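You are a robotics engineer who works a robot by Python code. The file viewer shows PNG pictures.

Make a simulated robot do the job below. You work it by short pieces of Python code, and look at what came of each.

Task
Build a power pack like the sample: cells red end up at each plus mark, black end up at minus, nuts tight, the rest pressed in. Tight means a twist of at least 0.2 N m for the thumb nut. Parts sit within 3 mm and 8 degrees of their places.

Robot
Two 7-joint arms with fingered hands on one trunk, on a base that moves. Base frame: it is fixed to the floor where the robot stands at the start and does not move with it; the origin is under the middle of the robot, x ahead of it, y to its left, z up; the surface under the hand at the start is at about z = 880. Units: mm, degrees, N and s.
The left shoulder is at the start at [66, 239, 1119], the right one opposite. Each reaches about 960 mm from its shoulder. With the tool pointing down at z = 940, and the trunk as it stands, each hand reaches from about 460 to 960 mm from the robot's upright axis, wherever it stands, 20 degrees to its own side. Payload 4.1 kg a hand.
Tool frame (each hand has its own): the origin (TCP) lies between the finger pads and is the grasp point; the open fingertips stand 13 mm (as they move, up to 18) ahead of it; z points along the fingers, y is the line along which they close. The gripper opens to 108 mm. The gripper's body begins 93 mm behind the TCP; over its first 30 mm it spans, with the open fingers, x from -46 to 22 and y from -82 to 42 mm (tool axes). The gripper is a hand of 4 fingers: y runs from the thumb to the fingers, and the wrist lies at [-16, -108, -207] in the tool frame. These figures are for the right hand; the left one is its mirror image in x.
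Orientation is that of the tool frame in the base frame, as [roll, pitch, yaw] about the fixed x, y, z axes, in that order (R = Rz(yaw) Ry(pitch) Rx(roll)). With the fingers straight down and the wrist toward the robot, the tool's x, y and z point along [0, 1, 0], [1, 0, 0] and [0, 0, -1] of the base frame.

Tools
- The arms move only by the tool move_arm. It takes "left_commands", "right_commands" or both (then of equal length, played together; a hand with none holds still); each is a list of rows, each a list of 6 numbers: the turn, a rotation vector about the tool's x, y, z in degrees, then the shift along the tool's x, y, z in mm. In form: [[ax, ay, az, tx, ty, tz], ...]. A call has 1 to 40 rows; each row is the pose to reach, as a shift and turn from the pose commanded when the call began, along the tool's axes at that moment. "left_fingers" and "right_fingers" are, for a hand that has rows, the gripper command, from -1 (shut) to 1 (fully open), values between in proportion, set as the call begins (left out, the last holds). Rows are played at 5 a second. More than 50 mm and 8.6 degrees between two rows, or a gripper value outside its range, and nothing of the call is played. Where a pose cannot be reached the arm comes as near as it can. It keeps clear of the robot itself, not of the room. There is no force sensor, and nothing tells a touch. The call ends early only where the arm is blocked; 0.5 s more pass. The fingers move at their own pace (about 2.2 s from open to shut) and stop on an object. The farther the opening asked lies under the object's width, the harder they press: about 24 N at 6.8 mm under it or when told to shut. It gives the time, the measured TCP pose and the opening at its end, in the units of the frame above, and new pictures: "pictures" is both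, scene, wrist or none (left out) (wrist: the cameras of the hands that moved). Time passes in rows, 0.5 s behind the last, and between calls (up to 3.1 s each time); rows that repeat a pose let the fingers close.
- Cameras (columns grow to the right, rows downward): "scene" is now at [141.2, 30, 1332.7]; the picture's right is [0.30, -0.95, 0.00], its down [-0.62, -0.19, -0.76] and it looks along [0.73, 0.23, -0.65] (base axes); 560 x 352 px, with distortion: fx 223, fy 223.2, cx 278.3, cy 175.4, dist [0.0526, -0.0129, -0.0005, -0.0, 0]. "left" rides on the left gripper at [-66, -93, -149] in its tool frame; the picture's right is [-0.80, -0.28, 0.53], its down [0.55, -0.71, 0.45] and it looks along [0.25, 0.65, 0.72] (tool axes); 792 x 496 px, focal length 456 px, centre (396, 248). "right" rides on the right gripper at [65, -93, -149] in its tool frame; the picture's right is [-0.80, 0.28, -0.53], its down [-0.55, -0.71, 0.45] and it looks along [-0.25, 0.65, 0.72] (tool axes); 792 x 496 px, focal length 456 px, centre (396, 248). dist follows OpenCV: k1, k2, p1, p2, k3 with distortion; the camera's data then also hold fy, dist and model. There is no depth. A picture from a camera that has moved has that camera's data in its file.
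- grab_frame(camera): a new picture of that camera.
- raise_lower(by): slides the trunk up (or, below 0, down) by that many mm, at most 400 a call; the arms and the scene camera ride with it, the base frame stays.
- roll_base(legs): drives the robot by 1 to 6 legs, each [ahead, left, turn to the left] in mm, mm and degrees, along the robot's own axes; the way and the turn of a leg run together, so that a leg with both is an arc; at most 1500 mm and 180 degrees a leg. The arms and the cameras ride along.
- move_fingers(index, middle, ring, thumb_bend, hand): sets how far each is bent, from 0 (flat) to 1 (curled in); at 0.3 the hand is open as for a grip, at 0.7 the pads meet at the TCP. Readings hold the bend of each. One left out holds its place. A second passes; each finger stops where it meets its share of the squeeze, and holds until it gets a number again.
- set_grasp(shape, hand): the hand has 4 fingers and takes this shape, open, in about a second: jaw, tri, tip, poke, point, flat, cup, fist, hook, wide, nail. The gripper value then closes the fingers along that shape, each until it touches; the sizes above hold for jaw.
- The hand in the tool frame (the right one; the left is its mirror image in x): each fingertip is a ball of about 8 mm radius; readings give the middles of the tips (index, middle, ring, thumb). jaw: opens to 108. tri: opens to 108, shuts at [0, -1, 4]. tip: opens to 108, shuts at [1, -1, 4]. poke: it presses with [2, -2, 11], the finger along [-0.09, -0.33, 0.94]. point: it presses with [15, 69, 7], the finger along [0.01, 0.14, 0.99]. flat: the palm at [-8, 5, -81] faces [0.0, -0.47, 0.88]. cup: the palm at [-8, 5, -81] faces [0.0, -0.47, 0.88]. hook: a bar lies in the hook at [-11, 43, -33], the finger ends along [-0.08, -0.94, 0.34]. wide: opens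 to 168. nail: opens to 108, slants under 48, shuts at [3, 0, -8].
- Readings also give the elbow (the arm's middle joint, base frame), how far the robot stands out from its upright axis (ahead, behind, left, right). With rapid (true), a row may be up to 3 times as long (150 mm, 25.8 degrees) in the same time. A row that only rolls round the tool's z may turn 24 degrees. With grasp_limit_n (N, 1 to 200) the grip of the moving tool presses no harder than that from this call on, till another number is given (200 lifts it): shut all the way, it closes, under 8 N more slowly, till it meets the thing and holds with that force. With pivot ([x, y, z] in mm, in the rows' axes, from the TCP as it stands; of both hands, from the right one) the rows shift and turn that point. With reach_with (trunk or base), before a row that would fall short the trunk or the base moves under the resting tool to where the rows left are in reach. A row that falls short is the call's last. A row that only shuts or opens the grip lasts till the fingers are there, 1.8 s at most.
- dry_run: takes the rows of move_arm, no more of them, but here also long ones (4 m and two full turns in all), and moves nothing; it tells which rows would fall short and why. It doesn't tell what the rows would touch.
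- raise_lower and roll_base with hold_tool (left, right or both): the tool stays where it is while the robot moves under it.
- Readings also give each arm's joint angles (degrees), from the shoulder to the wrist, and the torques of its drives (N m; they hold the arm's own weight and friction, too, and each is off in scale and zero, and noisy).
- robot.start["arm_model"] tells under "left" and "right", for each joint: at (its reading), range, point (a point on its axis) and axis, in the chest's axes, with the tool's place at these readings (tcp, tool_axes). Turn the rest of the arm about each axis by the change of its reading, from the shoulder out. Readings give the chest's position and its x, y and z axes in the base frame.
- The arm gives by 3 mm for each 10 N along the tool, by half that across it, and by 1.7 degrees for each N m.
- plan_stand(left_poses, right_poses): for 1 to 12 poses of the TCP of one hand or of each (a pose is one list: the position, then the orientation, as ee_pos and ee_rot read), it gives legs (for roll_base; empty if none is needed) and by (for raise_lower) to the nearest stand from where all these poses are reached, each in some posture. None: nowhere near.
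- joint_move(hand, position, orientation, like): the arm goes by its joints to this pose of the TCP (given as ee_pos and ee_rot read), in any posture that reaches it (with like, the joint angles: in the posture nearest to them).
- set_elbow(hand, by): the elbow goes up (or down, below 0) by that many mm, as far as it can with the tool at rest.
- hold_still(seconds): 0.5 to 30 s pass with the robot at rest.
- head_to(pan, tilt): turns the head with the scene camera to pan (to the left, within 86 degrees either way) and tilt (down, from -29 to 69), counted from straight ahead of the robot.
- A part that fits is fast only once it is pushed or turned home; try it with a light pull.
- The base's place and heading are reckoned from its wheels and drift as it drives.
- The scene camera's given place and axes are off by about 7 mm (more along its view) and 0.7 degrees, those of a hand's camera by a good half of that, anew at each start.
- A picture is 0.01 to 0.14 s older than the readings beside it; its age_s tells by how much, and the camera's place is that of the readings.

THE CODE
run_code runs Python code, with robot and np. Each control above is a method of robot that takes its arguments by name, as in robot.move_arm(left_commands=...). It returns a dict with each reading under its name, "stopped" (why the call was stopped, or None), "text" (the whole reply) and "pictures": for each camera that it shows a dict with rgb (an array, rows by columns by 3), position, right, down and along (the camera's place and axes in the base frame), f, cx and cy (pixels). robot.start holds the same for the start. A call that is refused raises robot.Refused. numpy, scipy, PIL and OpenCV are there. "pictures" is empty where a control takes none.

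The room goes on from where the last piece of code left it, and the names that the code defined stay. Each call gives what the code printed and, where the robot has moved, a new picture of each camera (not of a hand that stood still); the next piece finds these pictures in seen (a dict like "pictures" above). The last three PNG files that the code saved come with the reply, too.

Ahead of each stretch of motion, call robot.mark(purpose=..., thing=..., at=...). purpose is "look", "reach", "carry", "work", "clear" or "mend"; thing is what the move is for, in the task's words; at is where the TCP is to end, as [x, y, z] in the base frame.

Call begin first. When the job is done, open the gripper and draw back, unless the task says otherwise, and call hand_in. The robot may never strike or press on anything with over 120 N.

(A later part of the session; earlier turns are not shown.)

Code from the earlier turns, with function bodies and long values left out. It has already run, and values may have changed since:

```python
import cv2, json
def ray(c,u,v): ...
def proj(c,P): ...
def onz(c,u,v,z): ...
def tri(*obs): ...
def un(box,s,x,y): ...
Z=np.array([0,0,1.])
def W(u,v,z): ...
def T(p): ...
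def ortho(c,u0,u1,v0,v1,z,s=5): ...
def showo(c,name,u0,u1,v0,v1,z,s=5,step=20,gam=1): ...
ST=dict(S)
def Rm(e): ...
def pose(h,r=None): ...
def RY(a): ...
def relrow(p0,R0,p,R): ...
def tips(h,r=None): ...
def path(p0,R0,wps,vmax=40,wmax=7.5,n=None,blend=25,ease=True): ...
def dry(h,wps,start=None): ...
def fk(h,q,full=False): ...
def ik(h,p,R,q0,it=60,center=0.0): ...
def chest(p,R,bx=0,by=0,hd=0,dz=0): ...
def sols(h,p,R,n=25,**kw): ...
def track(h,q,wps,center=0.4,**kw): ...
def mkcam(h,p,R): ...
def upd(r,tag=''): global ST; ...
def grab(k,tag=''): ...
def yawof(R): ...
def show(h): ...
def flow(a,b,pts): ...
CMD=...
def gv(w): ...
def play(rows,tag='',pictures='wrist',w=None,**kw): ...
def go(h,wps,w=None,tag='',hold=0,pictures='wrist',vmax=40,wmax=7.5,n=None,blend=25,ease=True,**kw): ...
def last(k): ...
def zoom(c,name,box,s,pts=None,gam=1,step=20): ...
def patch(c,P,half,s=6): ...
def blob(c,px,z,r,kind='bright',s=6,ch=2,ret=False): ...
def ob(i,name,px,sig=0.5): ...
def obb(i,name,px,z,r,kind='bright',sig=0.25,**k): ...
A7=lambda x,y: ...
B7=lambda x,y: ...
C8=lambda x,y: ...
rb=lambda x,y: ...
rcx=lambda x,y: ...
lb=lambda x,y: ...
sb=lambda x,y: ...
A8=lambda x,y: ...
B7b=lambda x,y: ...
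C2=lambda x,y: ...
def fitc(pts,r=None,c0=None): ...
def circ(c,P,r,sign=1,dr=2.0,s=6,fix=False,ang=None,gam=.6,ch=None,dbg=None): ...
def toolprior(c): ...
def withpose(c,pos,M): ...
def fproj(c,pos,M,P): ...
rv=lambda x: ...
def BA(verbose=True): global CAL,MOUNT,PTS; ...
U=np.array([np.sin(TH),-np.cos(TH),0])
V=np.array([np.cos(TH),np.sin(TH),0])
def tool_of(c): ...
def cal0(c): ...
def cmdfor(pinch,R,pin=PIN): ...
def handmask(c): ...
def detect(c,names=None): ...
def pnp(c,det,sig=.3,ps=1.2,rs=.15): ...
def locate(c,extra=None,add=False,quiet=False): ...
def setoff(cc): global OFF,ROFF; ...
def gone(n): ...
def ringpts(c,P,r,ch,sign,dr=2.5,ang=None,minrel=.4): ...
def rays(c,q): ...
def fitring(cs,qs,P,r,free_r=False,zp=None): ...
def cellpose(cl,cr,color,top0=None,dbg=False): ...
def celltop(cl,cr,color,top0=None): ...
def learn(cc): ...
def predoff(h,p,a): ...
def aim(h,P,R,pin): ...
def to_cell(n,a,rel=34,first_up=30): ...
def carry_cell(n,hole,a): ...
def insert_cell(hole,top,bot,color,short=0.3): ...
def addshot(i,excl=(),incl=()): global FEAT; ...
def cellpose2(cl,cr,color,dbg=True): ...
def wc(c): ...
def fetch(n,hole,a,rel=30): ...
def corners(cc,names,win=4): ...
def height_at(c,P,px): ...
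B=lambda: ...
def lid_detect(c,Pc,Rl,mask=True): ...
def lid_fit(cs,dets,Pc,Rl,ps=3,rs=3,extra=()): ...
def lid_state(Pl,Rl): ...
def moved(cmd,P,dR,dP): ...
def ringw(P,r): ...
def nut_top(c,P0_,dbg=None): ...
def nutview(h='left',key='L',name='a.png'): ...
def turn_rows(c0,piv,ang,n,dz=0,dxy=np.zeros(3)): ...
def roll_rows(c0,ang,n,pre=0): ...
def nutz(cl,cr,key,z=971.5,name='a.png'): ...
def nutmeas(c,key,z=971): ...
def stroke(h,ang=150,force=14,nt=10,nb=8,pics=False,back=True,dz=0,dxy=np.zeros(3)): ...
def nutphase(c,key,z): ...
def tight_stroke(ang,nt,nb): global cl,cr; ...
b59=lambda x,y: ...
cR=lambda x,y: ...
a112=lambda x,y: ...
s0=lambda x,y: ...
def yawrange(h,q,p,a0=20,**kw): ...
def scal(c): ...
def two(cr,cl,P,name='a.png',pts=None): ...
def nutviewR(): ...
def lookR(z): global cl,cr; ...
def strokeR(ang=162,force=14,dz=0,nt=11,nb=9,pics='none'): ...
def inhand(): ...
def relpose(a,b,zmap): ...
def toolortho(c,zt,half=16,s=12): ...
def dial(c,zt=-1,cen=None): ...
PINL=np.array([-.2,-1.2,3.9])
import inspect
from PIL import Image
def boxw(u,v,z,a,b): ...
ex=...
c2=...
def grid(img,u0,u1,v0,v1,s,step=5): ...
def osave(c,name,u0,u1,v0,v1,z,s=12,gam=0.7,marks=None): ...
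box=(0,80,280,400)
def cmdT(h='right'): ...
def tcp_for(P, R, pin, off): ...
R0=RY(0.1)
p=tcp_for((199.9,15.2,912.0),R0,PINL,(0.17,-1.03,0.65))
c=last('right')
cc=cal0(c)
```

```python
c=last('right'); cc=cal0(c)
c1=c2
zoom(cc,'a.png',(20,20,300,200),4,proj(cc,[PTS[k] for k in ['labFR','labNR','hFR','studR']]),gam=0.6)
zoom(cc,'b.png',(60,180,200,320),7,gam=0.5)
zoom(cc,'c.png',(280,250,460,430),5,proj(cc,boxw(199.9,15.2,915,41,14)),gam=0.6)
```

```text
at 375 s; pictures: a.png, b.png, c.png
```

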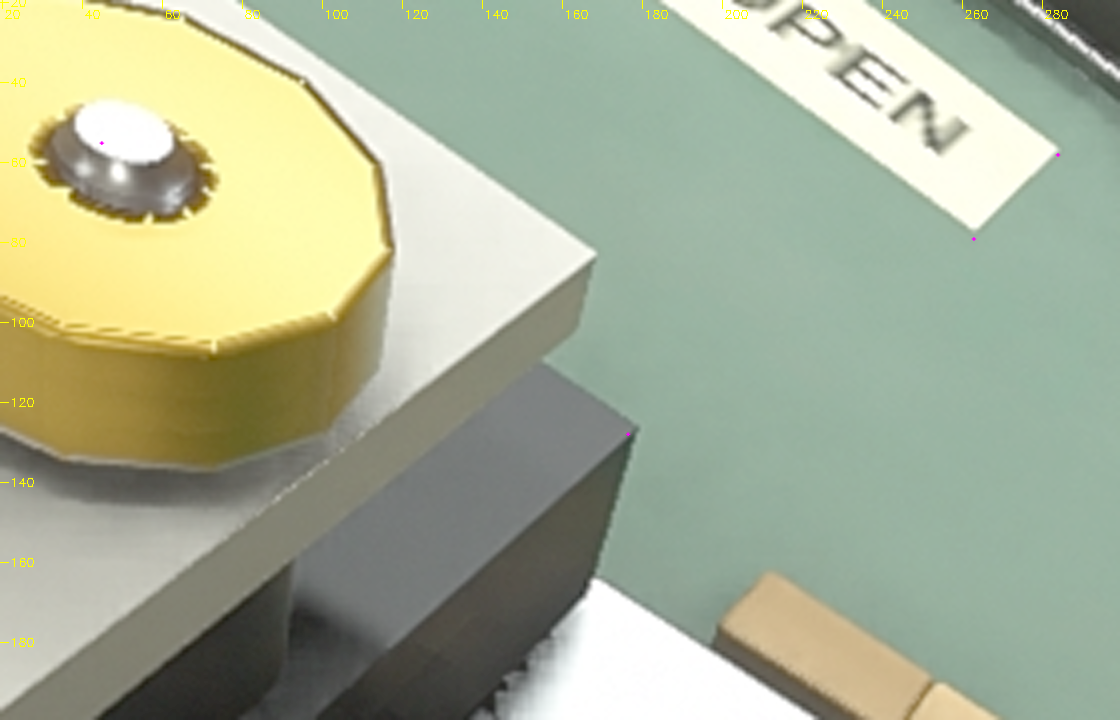

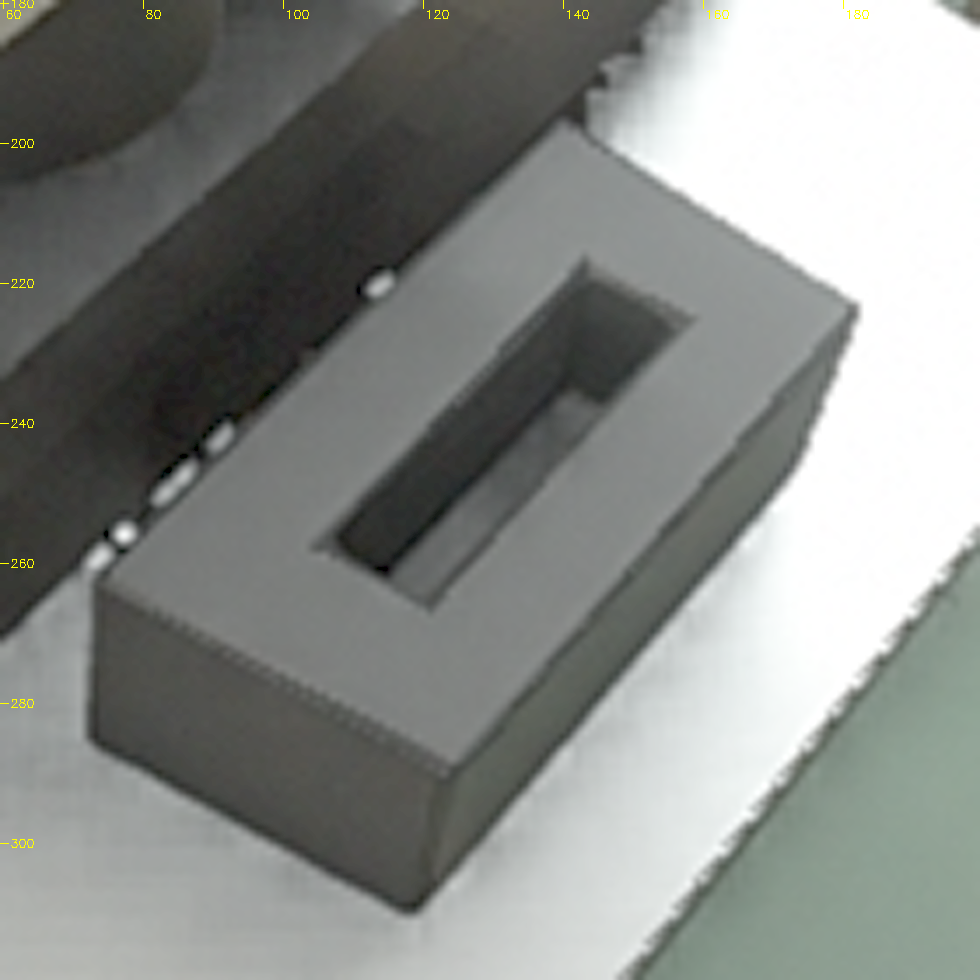

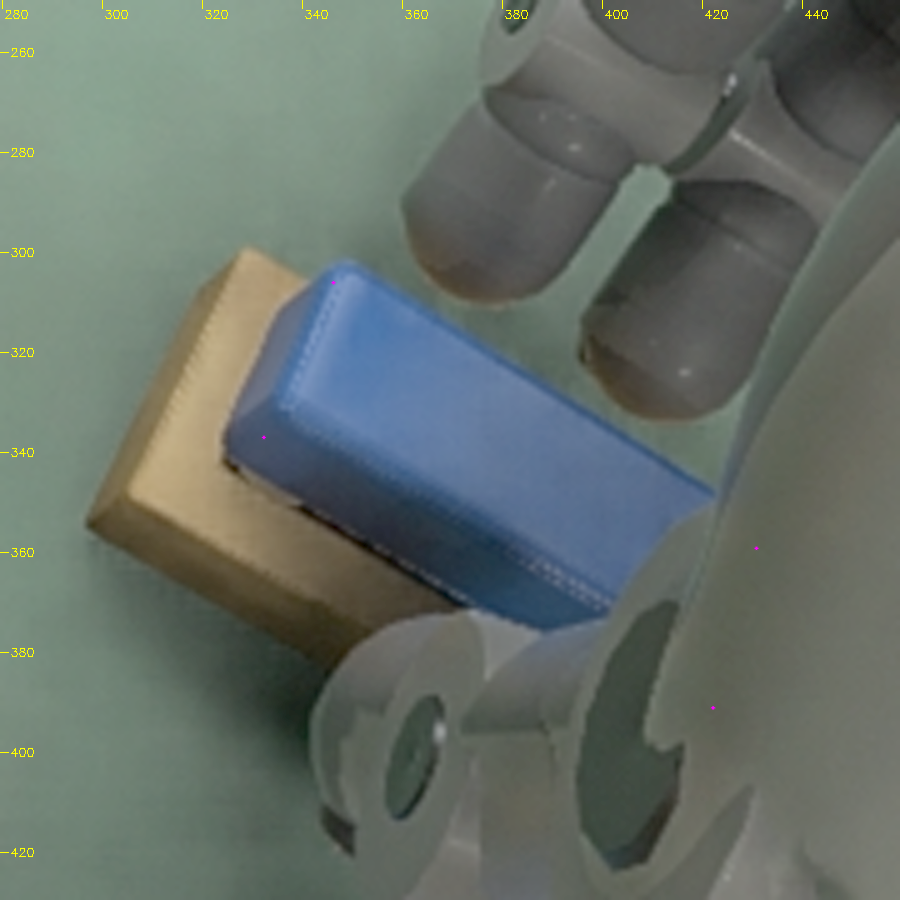

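```python
b=(20,20,300,200)
ex={'labFR':np.array(un(b,4,1060,150)),'labNR':np.array(un(b,4,975,232)),'hFR':np.array(un(b,4,638,428)),'studR':np.array(un(b,4,124,132))}
print(ex)
c2=locate(c,extra=ex)
b1=(50,220,190,360); b2=(60,180,200,320)
P1={'sFL':(552,156),'sFR':(808,313),'sNR':(453,737),'sNL':(145,580),'sNRb':(417,843),'sNLb':(139,693),'slotFL':(569,277),'slotFR':(662,327),'slotNR':(431,597),'slotNL':(331,547)}
P2={'sFL':(565,119),'sFR':(860,307),'sNR':(452,772),'sNL':(98,579),'sNRb':(414,916),'sNLb':(88,739),'slotFL':(586,256),'slotFR':(696,319),'slotNR':(429,611),'slotNL':(311,547)}
for k in P1:
    X=tri((c1,*un(b1,7,*P1[k])),(c2,*un(b2,7,*P2[k])))
    X0=X[0] if isinstance(X,tuple) else X
    print(k,np.round(T(X0),2), X[1] if isinstance(X,tuple) else '')
b1=(240,290,440,440); b2=(280,250,460,430)
for k,(p1,p2) in {'blkFL':((291,176),(246,247)),'blkNL':((172,403),(128,494)),'blkNLb':((140,425),(86,524)),'lkFL':((366,211),(346,259)),'lkNL':((305,340),(283,408)),'lkNLb':((258,371),(224,455))}.items():
    X=tri((c1,*un(b1,5,*p1)),(c2,*un(b2,5,*p2)))
    X0=X[0] if isinstance(X,tuple) else X
    print(k,np.round(T(X0),2), X[1] if isinstance(X,tuple) else '')
osave(c2,'a.png',165,235,-10,40,915,14);osave(c2,'b.png',165,235,-10,40,917,14);osave(c1,'c.png',165,235,-10,40,917,14);
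```

```text
{'labFR': array([284.62,  57.12]), 'labNR': array([263.38,  77.62]), 'hFR': array([179.12, 126.62]), 'studR': array([50.62, 52.62])}
loc right#164 n=4/4 rms 0.24 tool [199.47  16.96 914.53] yaw -0.26 sd [0.32 0.35 0.45] tool-cmd [-0.05 -0.47 -0.72] [-0.06 -0.3  -0.36] ['labFR', 'labNR', 'hFR', 'studR'] []
sFL [101.64  12.93 917.96] [0.06 0.06]
sFR [116.56  12.28 918.54] [0.11 0.11]
sNR [116.45 -15.68 918.36] [0.17 0.17]
sNL [101.61 -15.82 918.24] [0.04 0.04]
sNRb [116.66 -16.45 903.68] [0.01 0.01]
sNLb [101.2  -15.22 900.19] [0.02 0.02]
slotFL [106.27   7.68 917.75] [0.07 0.07]
slotFR [111.3    8.13 917.17] [0.02 0.02]
slotNR [111.58 -10.32 918.33] [0.09 0.09]
slotNL [106.83 -10.88 919.44] [0.09 0.09]
blkFL [175.31  27.85 901.22] [0.35 0.35]
blkNL [174.76   3.2  903.62] [0.3 0.3]
blkNLb [174.87   3.6  894.73] [0.27 0.27]
lkFL [177.36  17.04 924.01] [0.8 0.8]
lkNL [178.74   6.99 919.24] [0.64 0.64]
lkNLb [179.08   7.48 907.99] [0.42 0.42]
at 375 s; pictures: a.png, b.png, c.png
```

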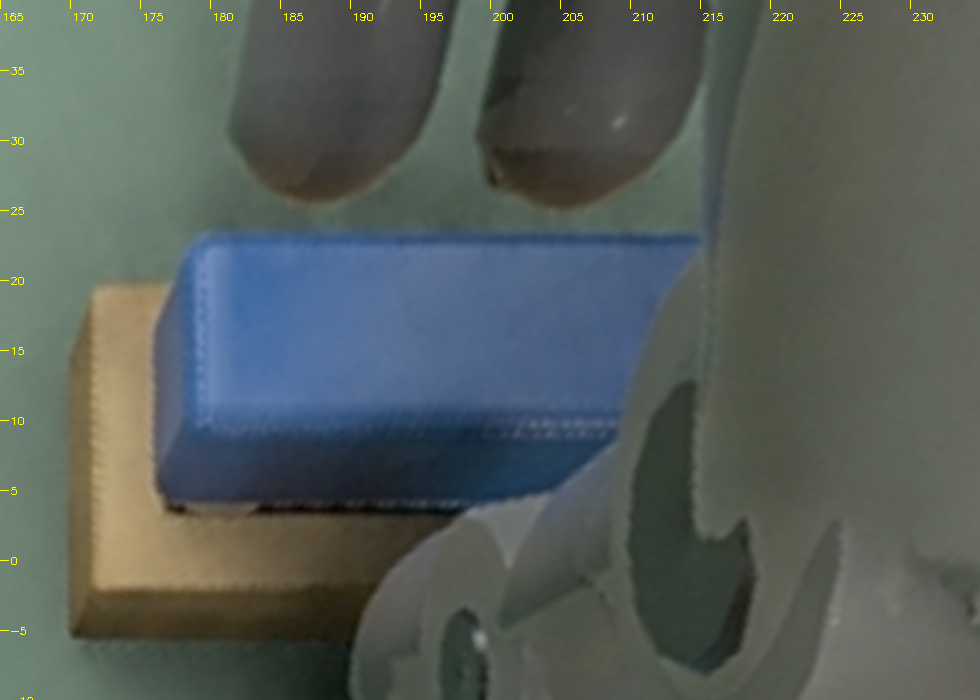

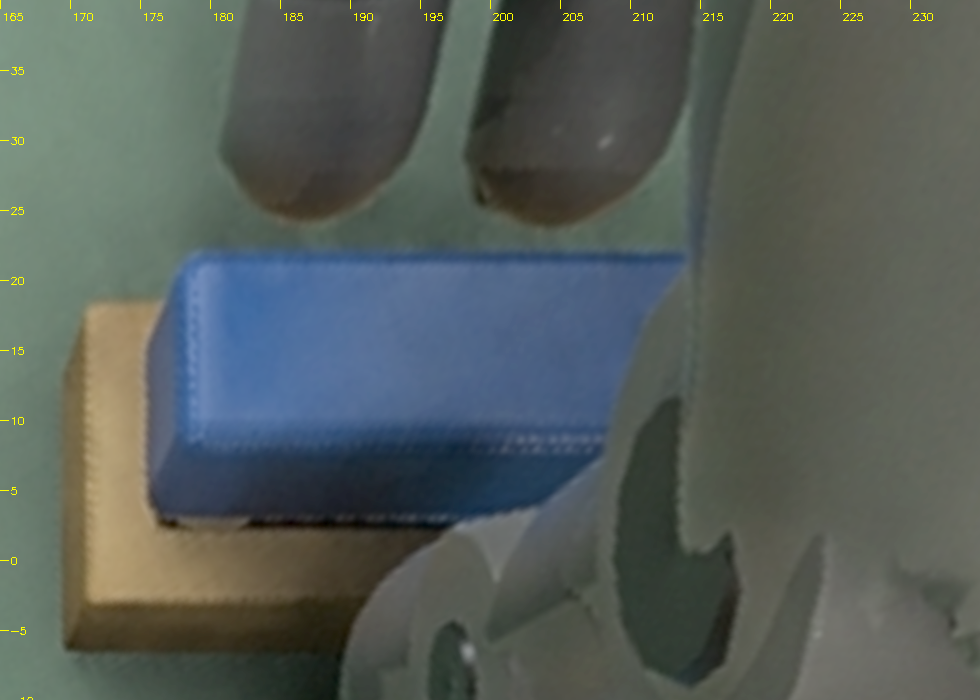

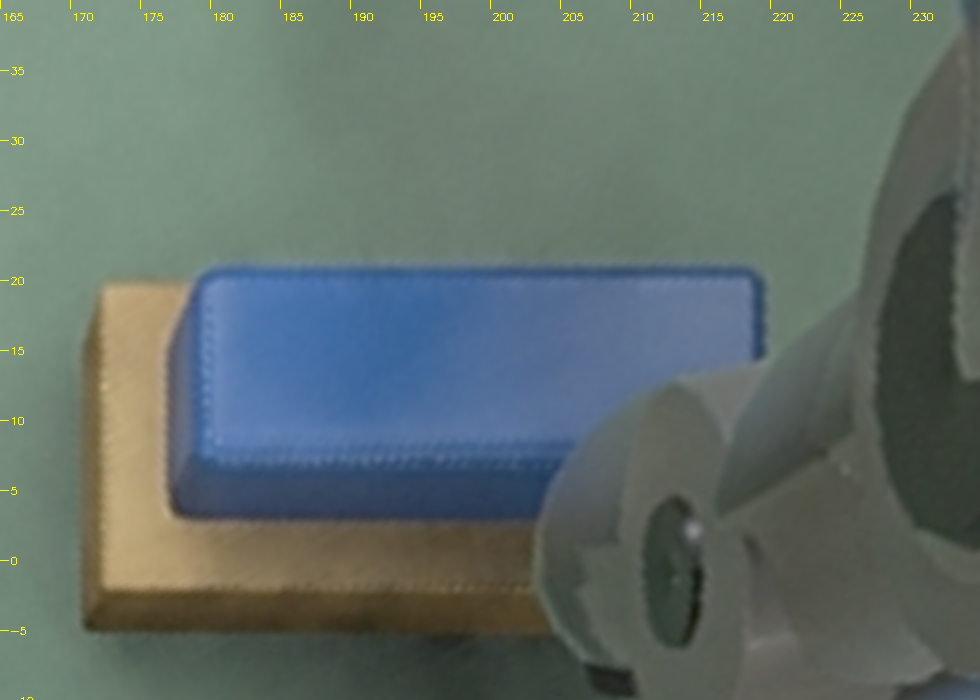

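```python
c=grab('right','at k1b'); 
c3=dict(c2); c3['rgb']=c['rgb']
zoom(c3,'a.png',(280,250,460,430),5,gam=0.6)
d=np.abs(c['rgb'].astype(int)-c2['rgb'].astype(int)).sum(2)
print(d[280:380,300:420].mean(), d[180:320,60:200].mean())
cl=grab('left','obs'); 
Image.fromarray(cl['rgb']).save('b.png')
print(proj(cal0(cl),[W(200,15,915)]))
show('right')
print(ST['right'].keys() if 'right' in ST else ST.keys())
```

```text
5.560083333333333 6.007908163265306
[[688.62  73.53]]
right t 375.3 uvz [199.85  17.65 915.2 ] yaw -0.08 zaxis [ 0.2 -0.2] w 24.4 tips [[8.7, 22.0, 3.7], [-9.4, 20.1, 3.7], [-27.4, -8.0, -60.5], [-0.9, -20.3, 2.5]] q [94.8, 39.1, -115.6, 111.3, -144.5, 48.1, -74.4] chest [103.6, 1.9, 1306.9]
dict_keys(['stopped', 'text', 't', 'left_ee_pos', 'left_ee_rot', 'left_gripper_width', 'left_shape', 'left_bend', 'left_fingertips', 'left_joint angles', 'left_joint torques', 'left_elbow', 'right_ee_pos', 'right_ee_rot', 'right_gripper_width', 'right_shape', 'right_bend', 'right_fingertips', 'right_joint angles', 'right_joint torques', 'right_elbow', 'trunk travel left (down, up)', 'robot x, y, heading', 'stands out', 'chest position', 'chest axes', 'head pan, tilt', 'pictures', 'arm_model', "left joints allow a turn about the tool's z of", "right joints allow a turn about the tool's z of", 'left hand out of reach, approached as far as the arm can'])
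at 375 s; pictures: a.png, b.png
```

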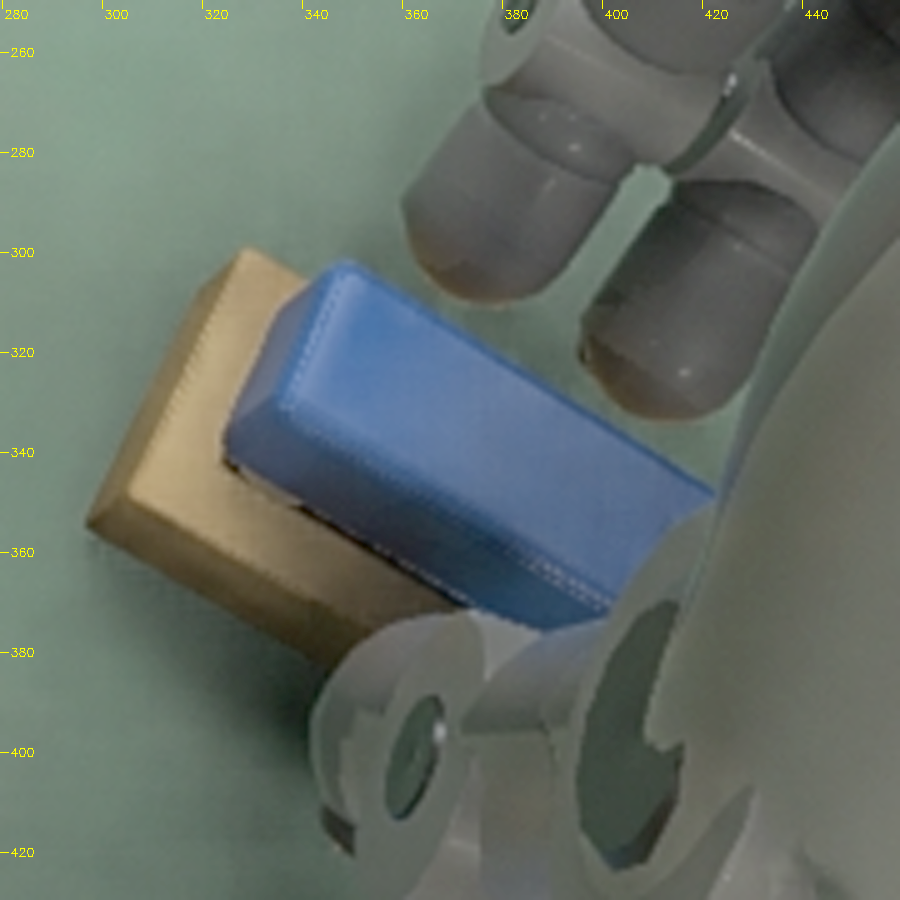

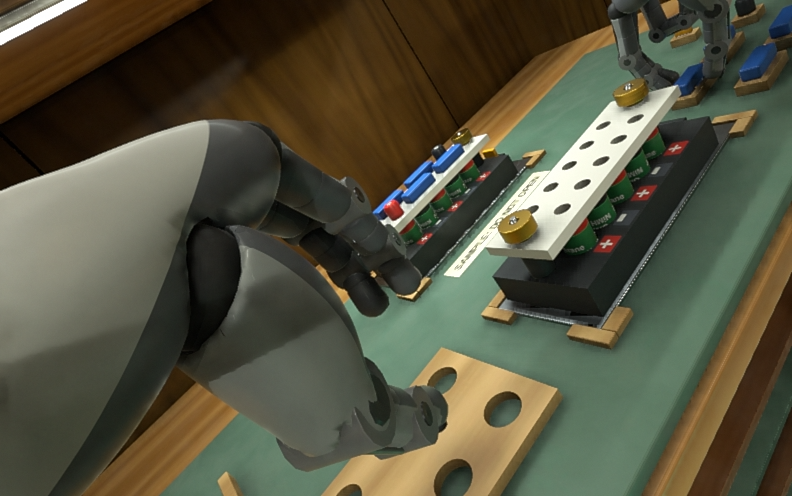

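```python
cl=locate(cl)
tl=tips('right')
print(tl)
Rt=pose('right')
zoom(cl,'a.png',(620,0,792,130),6,proj(cl,np.vstack([boxw(199.9,15.2,915,41,14)])),gam=0.55)
```

```text
loc left#166 n=10/10 rms 0.16 tool [-212.5   -63.72 1014.51] yaw -35.34 sd [0.37 0.36 0.46] ['pN1', 'pN3', 'pN5', 'sp1', 'sp3', 'sp5', 'mN4', 'qF5', 'qN1', 'qN2'] []
[[ 668.93  -58.44  911.39]
 [ 672.71  -76.25  911.46]
 [ 651.69 -101.76  975.82]
 [ 631.67  -80.64  912.77]]
at 375 s; pictures: a.png
```

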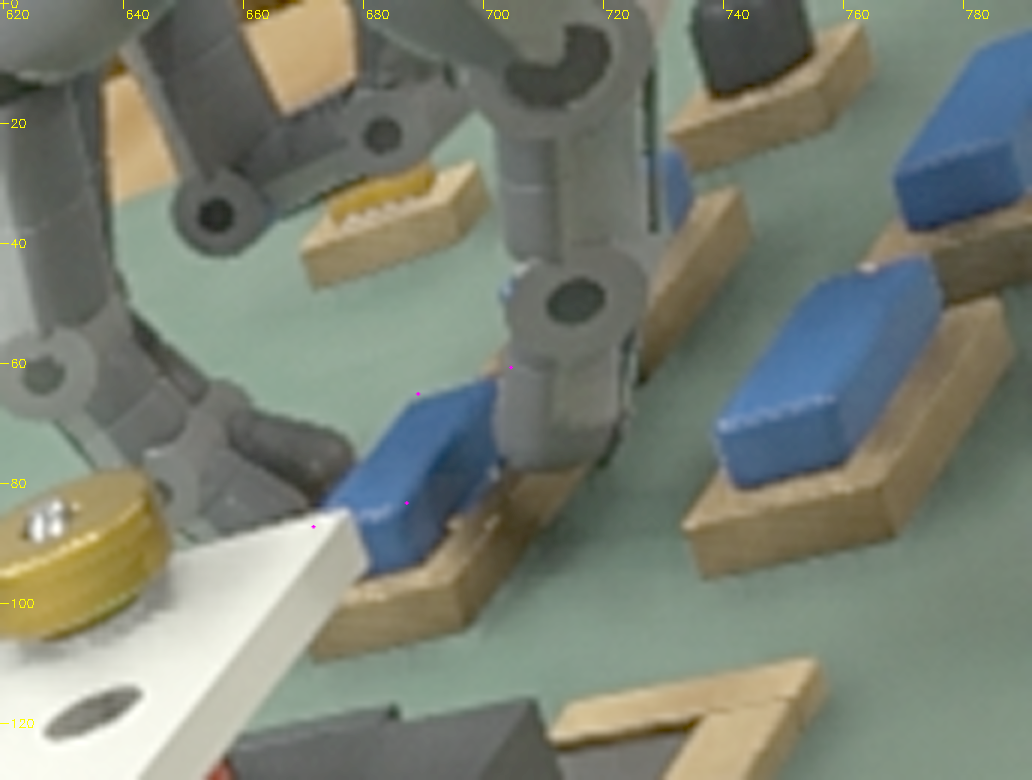

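```python
tp,tR=tool_of(c2)[:2]
tb=[tp+tR@np.array(t) for t in [[8.7,22.0,3.7],[-9.4,20.1,3.7],[-0.9,-20.3,2.5]]]
print([np.round(T(t),1) for t in tb])
def ballpts(c,P,r=8):
    d=P-c['position']; d=d/np.linalg.norm(d); a=np.cross(d,Z); a/=np.linalg.norm(a); b=np.cross(d,a)
    th=np.linspace(0,2*np.pi,24,endpoint=False)
    return np.array([P+r*(np.cos(t)*a+np.sin(t)*b) for t in th])
pts=np.vstack([ballpts(cl,t) for t in tb]+[boxw(199.9,15.2,915,41,14),boxw(199.9,15.2,903,41,14),boxw(200.6,-40,915,41,14),boxw(200.6,-40,903,41,14)])
zoom(cl,'a.png',(650,30,792,130),8,proj(cl,pts),gam=0.55)
pts=np.vstack([ballpts(c2,t) for t in tb])
zoom(c3,'b.png',(280,250,460,430),5,proj(c2,pts),gam=0.6)
```

```text
[array([190.9,  39. , 910.8]), array([209. ,  37. , 910.9]), array([200.3,  -3.3, 912.1])]
at 375 s; pictures: a.png, b.png
```

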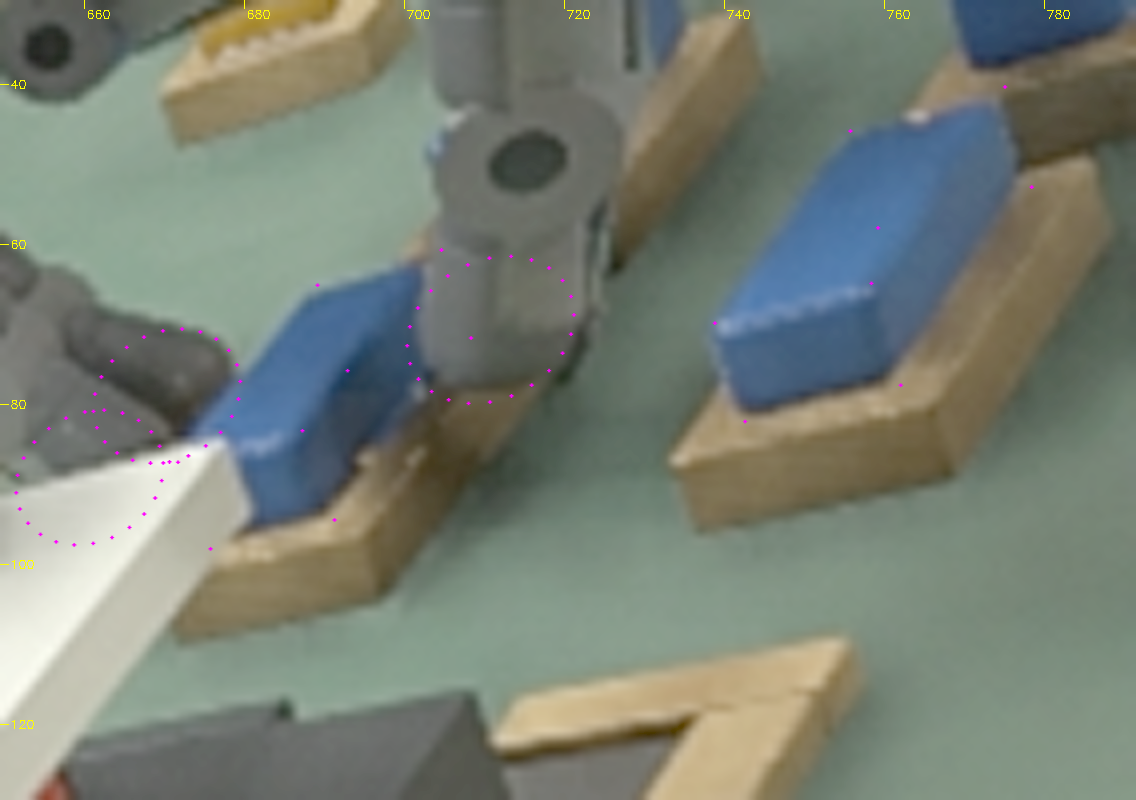

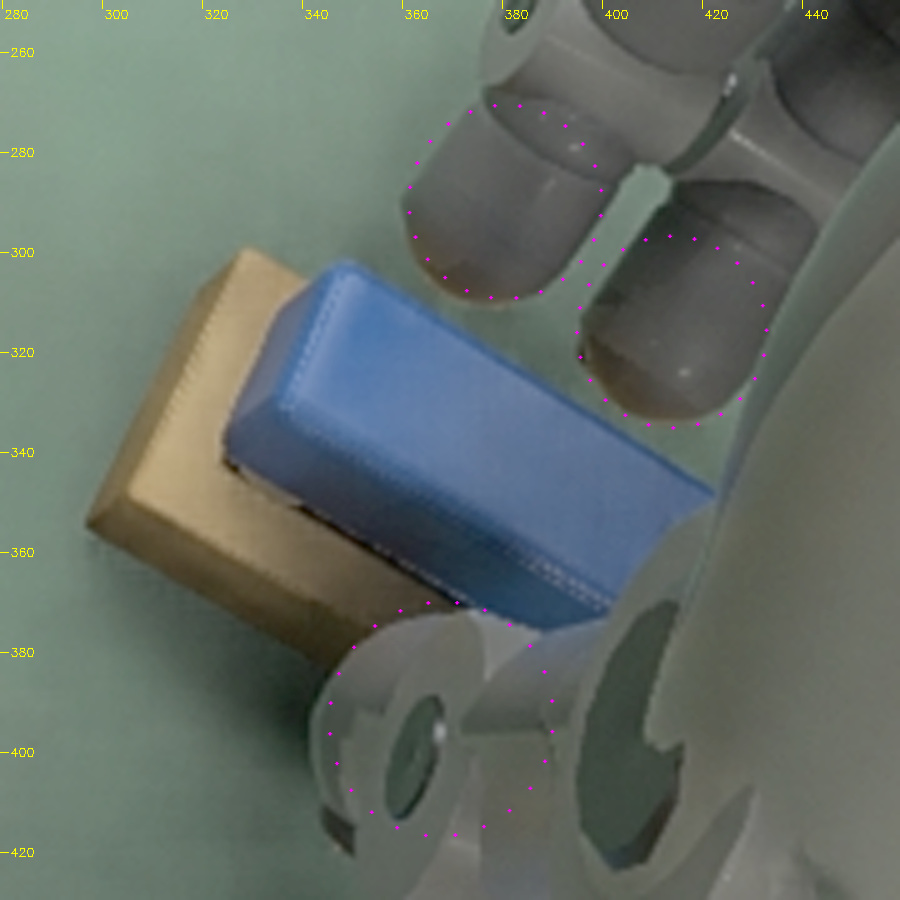

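```python
p,R=CMD['right']
p1=p+0.3*U-0.5*V+1.6*Z
r=play({'right':[(p1,R)]*5},'grip k1',w={'right':0},grasp_limit_n=20)
show('right')
c=last('right')
cl=locate(grab('left','obs'),quiet=True)
zoom(cl,'a.png',(650,30,792,130),8,gam=0.55)
zoom(c,'b.png',(280,250,460,430),5,gam=0.6)
```

```text
right n=5 t=376.8 cmd [199.83  16.93 916.85] yaw 0.1 err [-0.17  1.1   0.35] [-0.1  -0.2  -0.18] w=9.4 tips [9.1, 13.1, 3.4] [0.9, -12.5, 3.6] q [95, 39, -116, 112, -144, 48, -74]
["right joints allow a turn about the tool's z of: [310.0, -120.0]"]
right t 376.8 uvz [199.66  18.03 917.2 ] yaw -0.08 zaxis [ 0.2 -0.1] w 9.4 tips [[9.1, 13.1, 3.4], [-11.1, 11.7, 4.2], [-27.1, -7.6, -64.9], [0.9, -12.5, 3.6]] q [95.0, 39.2, -115.5, 111.6, -144.4, 48.3, -74.4] chest [103.6, 1.8, 1306.9]
at 377 s; pictures: scene, right, a.png, b.png
```

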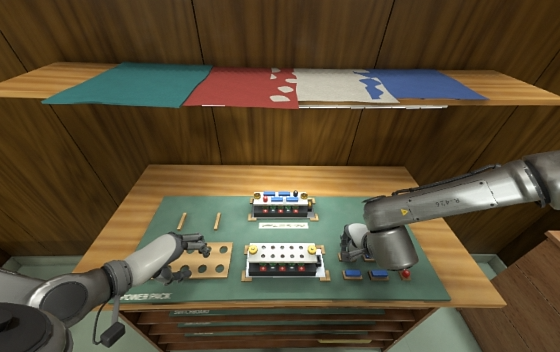

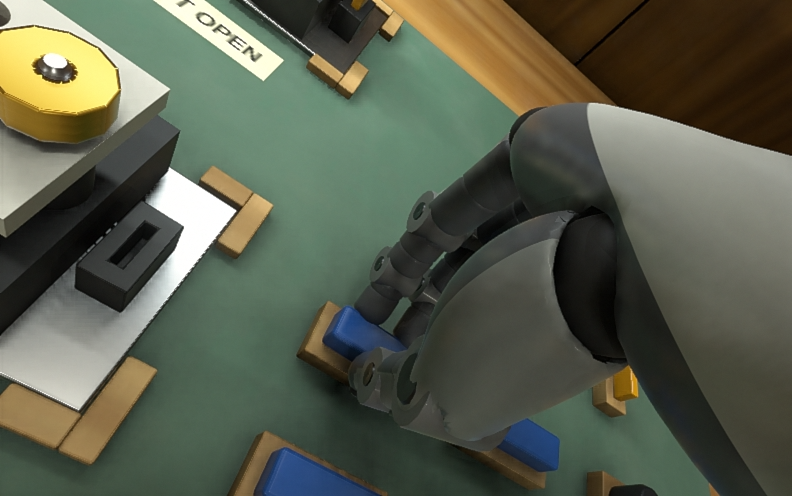

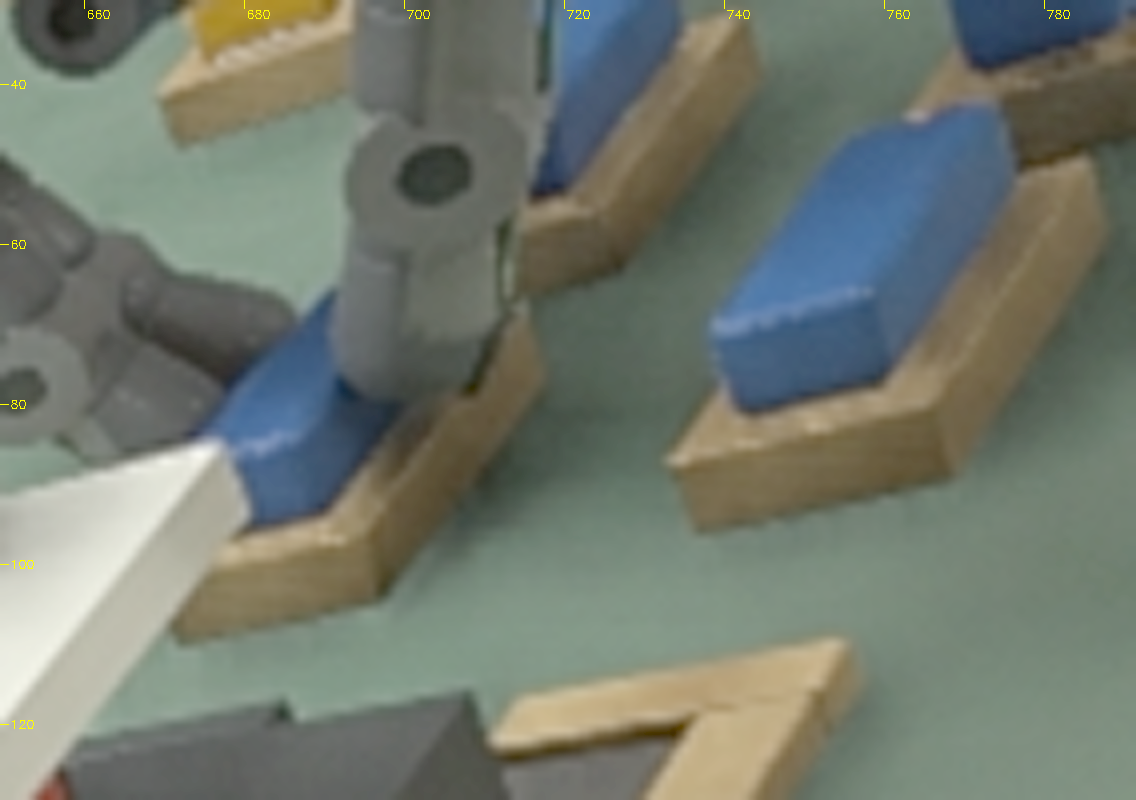

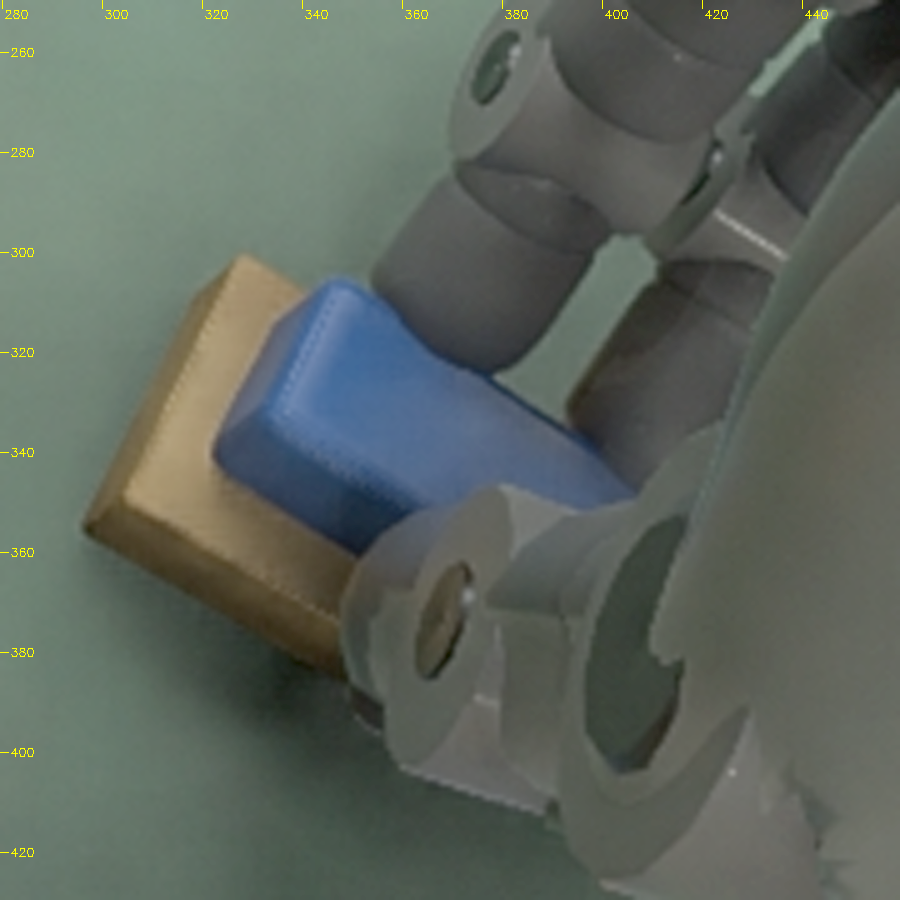

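```python
print({k:np.round(T(PTS[k]),2).tolist() for k in PTS if k[0]=='q'})
p,R=CMD['right']
tgtA=(T(PTS['qF1'])+T(PTS['qF2']))/2
ph=W(tgtA[0]-0.3,tgtA[1]+1.5,990)
robot.mark(purpose='carry',thing='blue link',at=[float(x) for x in W(tgtA[0],tgtA[1],967)])
rows=[(p+Z*d,R) for d in (3,9,18)]
rows+=path(p+Z*18,R,[(W(190,17,1008),R),(W(tgtA[0]+25,15,1008),R),(ph,R)],vmax=42,blend=30)
r=play({'right':rows},'hover A')
cr=locate(last('right')); cl=locate(grab('left','obs'))
show('right')
Image.fromarray(cl['rgb']).save('a.png')
```

```text
{'qF1': [-53.52, 13.42, 953.9], 'qF2': [-26.52, 13.37, 953.9], 'qF3': [0.48, 13.33, 953.9], 'qF4': [27.48, 13.28, 953.9], 'qF5': [54.48, 13.23, 953.9], 'qN1': [-53.56, -13.58, 953.9], 'qN2': [-26.56, -13.63, 953.9], 'qN3': [0.44, -13.67, 953.9], 'qN4': [27.44, -13.72, 953.9], 'qN5': [54.44, -13.77, 953.9]}
right n=12 t=379.8 cmd [-40.32  14.9  990.  ] yaw 0.1 err [ 0.2  -0.53  1.  ] [0.2  0.   0.32] w=9.3 tips [9.1, 13.1, 3.4] [0.9, -12.5, 3.6] q [107, 12, -103, 102, -124, 62, -70]
["right joints allow a turn about the tool's z of: [290.0, -90.0]"]
loc right#169 n=5/5 rms 0.17 tool [-40.24  12.38 990.24] yaw 0.46 sd [0.14 0.13 0.31] tool-cmd [ 0.07 -2.52  0.24] [0.22 0.03 0.36] ['pN1', 'sp1', 'qF1', 'qN1', 'qN3'] []
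loc left#170 n=12/12 rms 0.17 tool [-212.69  -63.81 1014.72] yaw -35.35 sd [0.37 0.36 0.44] ['pN1', 'pN3', 'pN5', 'sp1', 'sp3', 'sp5', 'mN4', 'qN1', 'qN2', 'qN3', 'qN4', 'qN5'] []
right t 379.8 uvz [-40.12  14.37 991.  ] yaw 0.42 zaxis [-0.   0.2] w 9.3 tips [[9.1, 13.1, 3.4], [-11.1, 11.7, 4.2], [-26.3, -4.1, -70.4], [0.9, -12.5, 3.6]] q [107.0, 12.1, -102.9, 102.5, -124.1, 62.0, -69.5] chest [104.7, 3.1, 1308.5]
at 380 s; pictures: scene, right, a.png
```

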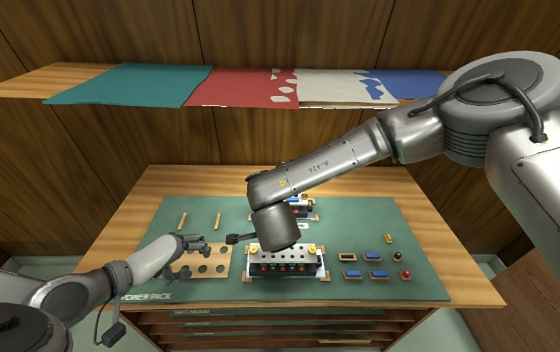

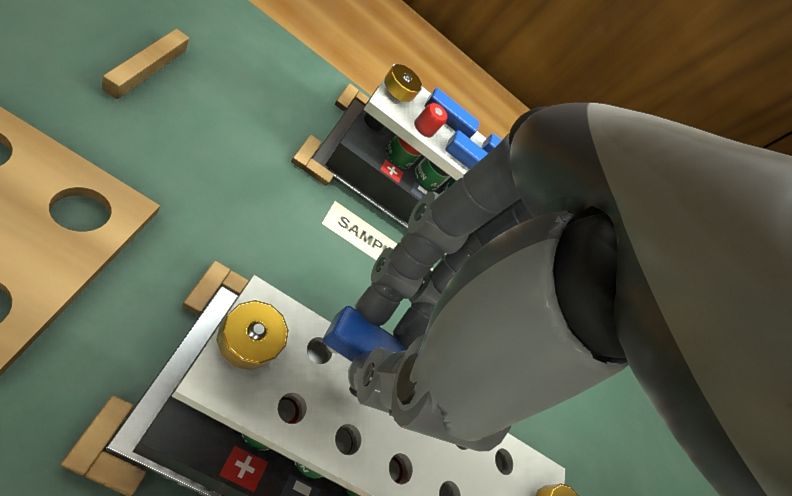

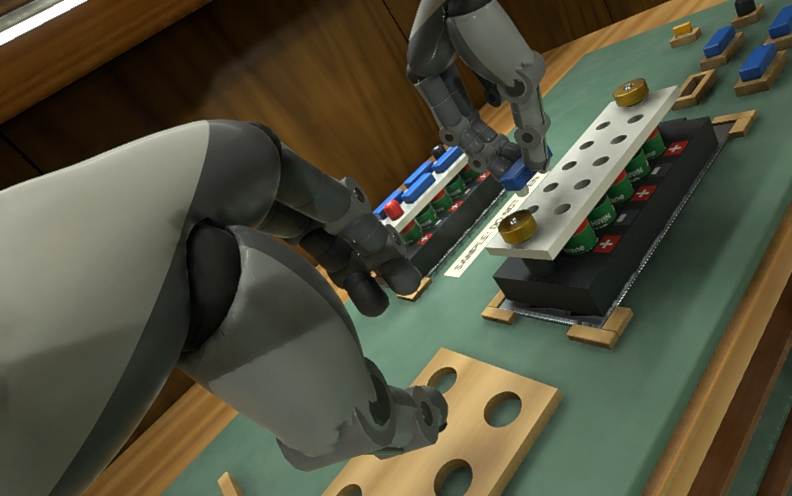

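```python
zoom(cl,'a.png',(480,130,590,230),9,gam=0.5)
zoom(cr,'b.png',(290,280,430,400),7,gam=0.5)
zoom(cl,'c.png',(660,20,792,120),7,gam=0.6)
```

```text
at 380 s; pictures: a.png, b.png, c.png
```

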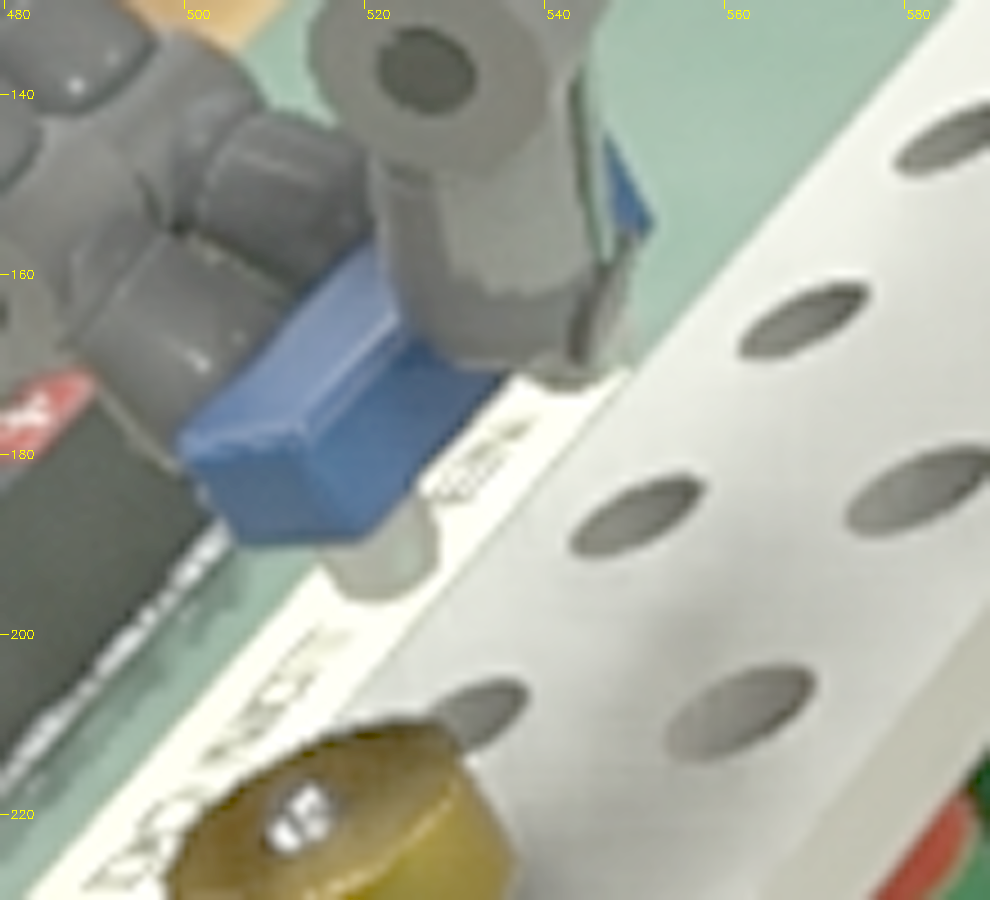

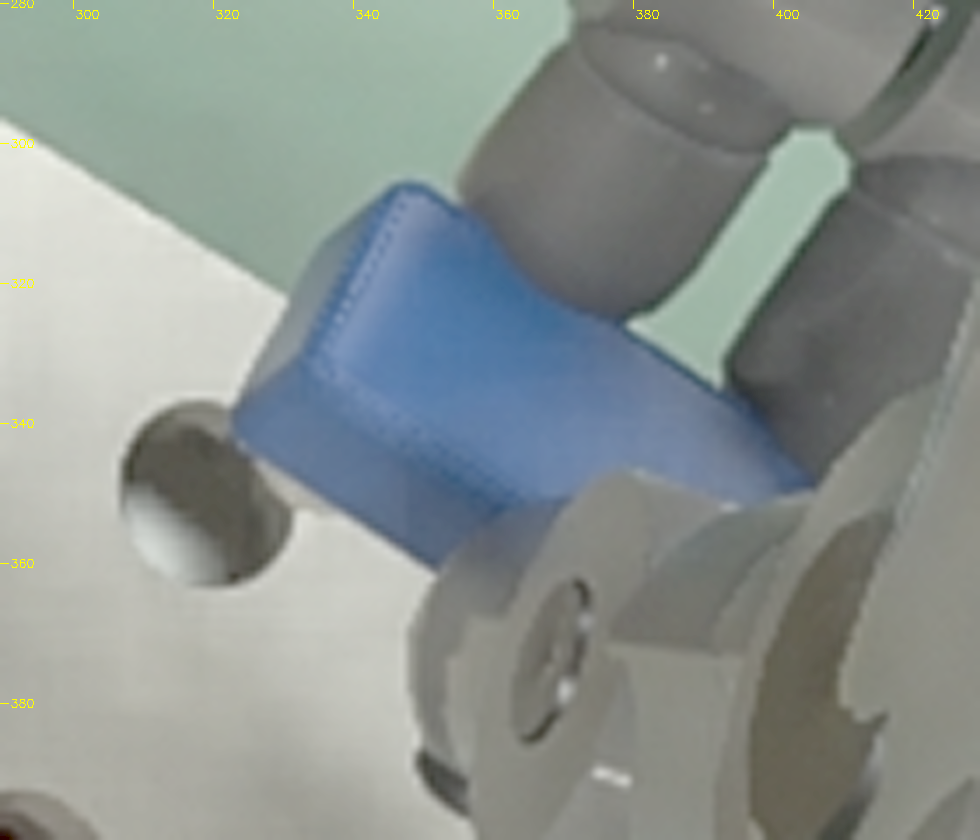

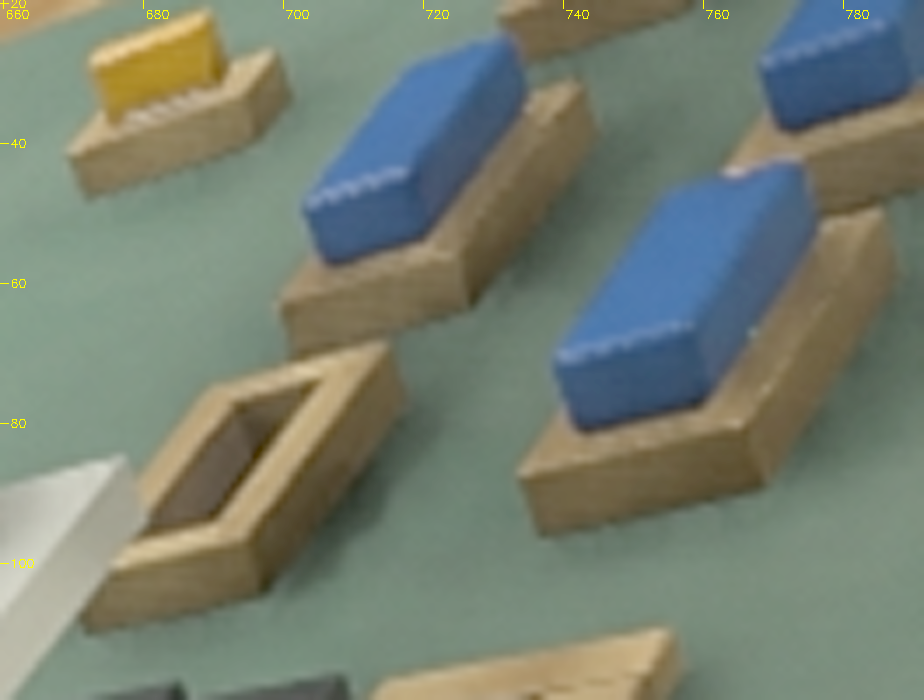

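```python
from scipy.optimize import least_squares
from scipy.spatial.transform import Rotation as Rot
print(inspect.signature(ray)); print(ray(cl,500,200))
TB=np.stack([U,V,Z],1)
def contour(c,box,score,thr,s=4,minlen=60,every=4):
    x0,y0,x1,y1=box
    im=c['rgb'][y0:y1,x0:x1].astype(np.float32)
    sc=score(im)
    up=cv2.resize(sc,None,fx=s,fy=s,interpolation=cv2.INTER_CUBIC)
    m=(up>thr).astype(np.uint8)
    m=cv2.morphologyEx(m,cv2.MORPH_OPEN,np.ones((3,3),np.uint8))
    cs,_=cv2.findContours(m,cv2.RETR_EXTERNAL,cv2.CHAIN_APPROX_NONE)
    out=[]
    for k in cs:
        if len(k)<minlen: continue
        k=k[:,0,:].astype(float)
        ok=(k[:,0]>0)&(k[:,1]>0)&(k[:,0]<m.shape[1]-1)&(k[:,1]<m.shape[0]-1)
        k=k[ok][::every]
        out.append((k+0.5)/s-0.5+[x0,y0])
    return np.vstack(out)
blue=lambda im:(im[...,2]-im[...,0])/(im.sum(2)/3+60)
def rays(c,px):
    out=[]
    for x,y in px:
        r_=ray(c,x,y)
        d=r_[1] if isinstance(r_,tuple) else r_
        out.append(d/np.linalg.norm(d))
    return np.array(out)
def sd_box(q,h,r):
    d=np.abs(q)-(np.array(h)-r)
    return np.linalg.norm(np.maximum(d,0),axis=-1)+np.minimum(d.max(-1),0)-r
def sd_cyl(q,rad,hh,r=0.0):
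    d=np.stack([np.hypot(q[...,0],q[...,1])-(rad-r),np.abs(q[...,2])-(hh-r)],-1)
    return np.linalg.norm(np.maximum(d,0),axis=-1)+np.minimum(d.max(-1),0)-r
def minsd(c,D,P,R,sd,span=32):
    o=np.array(c['position'],float)
    t0=D@(P-o); lo=t0-span; hi=t0+span
    f=lambda t: sd(((o+D*t[:,None])-P)@R)
    for i in range(26):
        a=lo+(hi-lo)*0.382; b=lo+(hi-lo)*0.618
        m=f(a)<f(b); hi=np.where(m,b,hi); lo=np.where(m,lo,a)
    return f((lo+hi)/2)
def asym(r,s=0.3):
    # inside points (occlusion) saturate fast, outside ones slowly
    return np.where(r<0,-s*np.sqrt(np.log1p((r/s)**2)*0.6),s*np.sqrt(np.log1p((r/(2*s))**2)*4))
def posefrom(x): return W(*x[:3]), TB@rv(x[3:6])
px=contour(cl,(735,38,780,84),blue,0.25)
zoom(cl,'a.png',(725,30,792,90),12,px,gam=0.6)
px1=contour(c1,(285,325,395,400),blue,0.25)
zoom(c1,'b.png',(280,320,400,410),8,px1,gam=0.6)
px=contour(cl,(495,140,556,195),blue,0.25)
zoom(cl,'c.png',(480,130,590,230),9,px,gam=0.6)
```

```text
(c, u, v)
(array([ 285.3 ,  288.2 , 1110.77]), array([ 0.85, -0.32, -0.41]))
at 380 s; pictures: a.png, b.png, c.png
```

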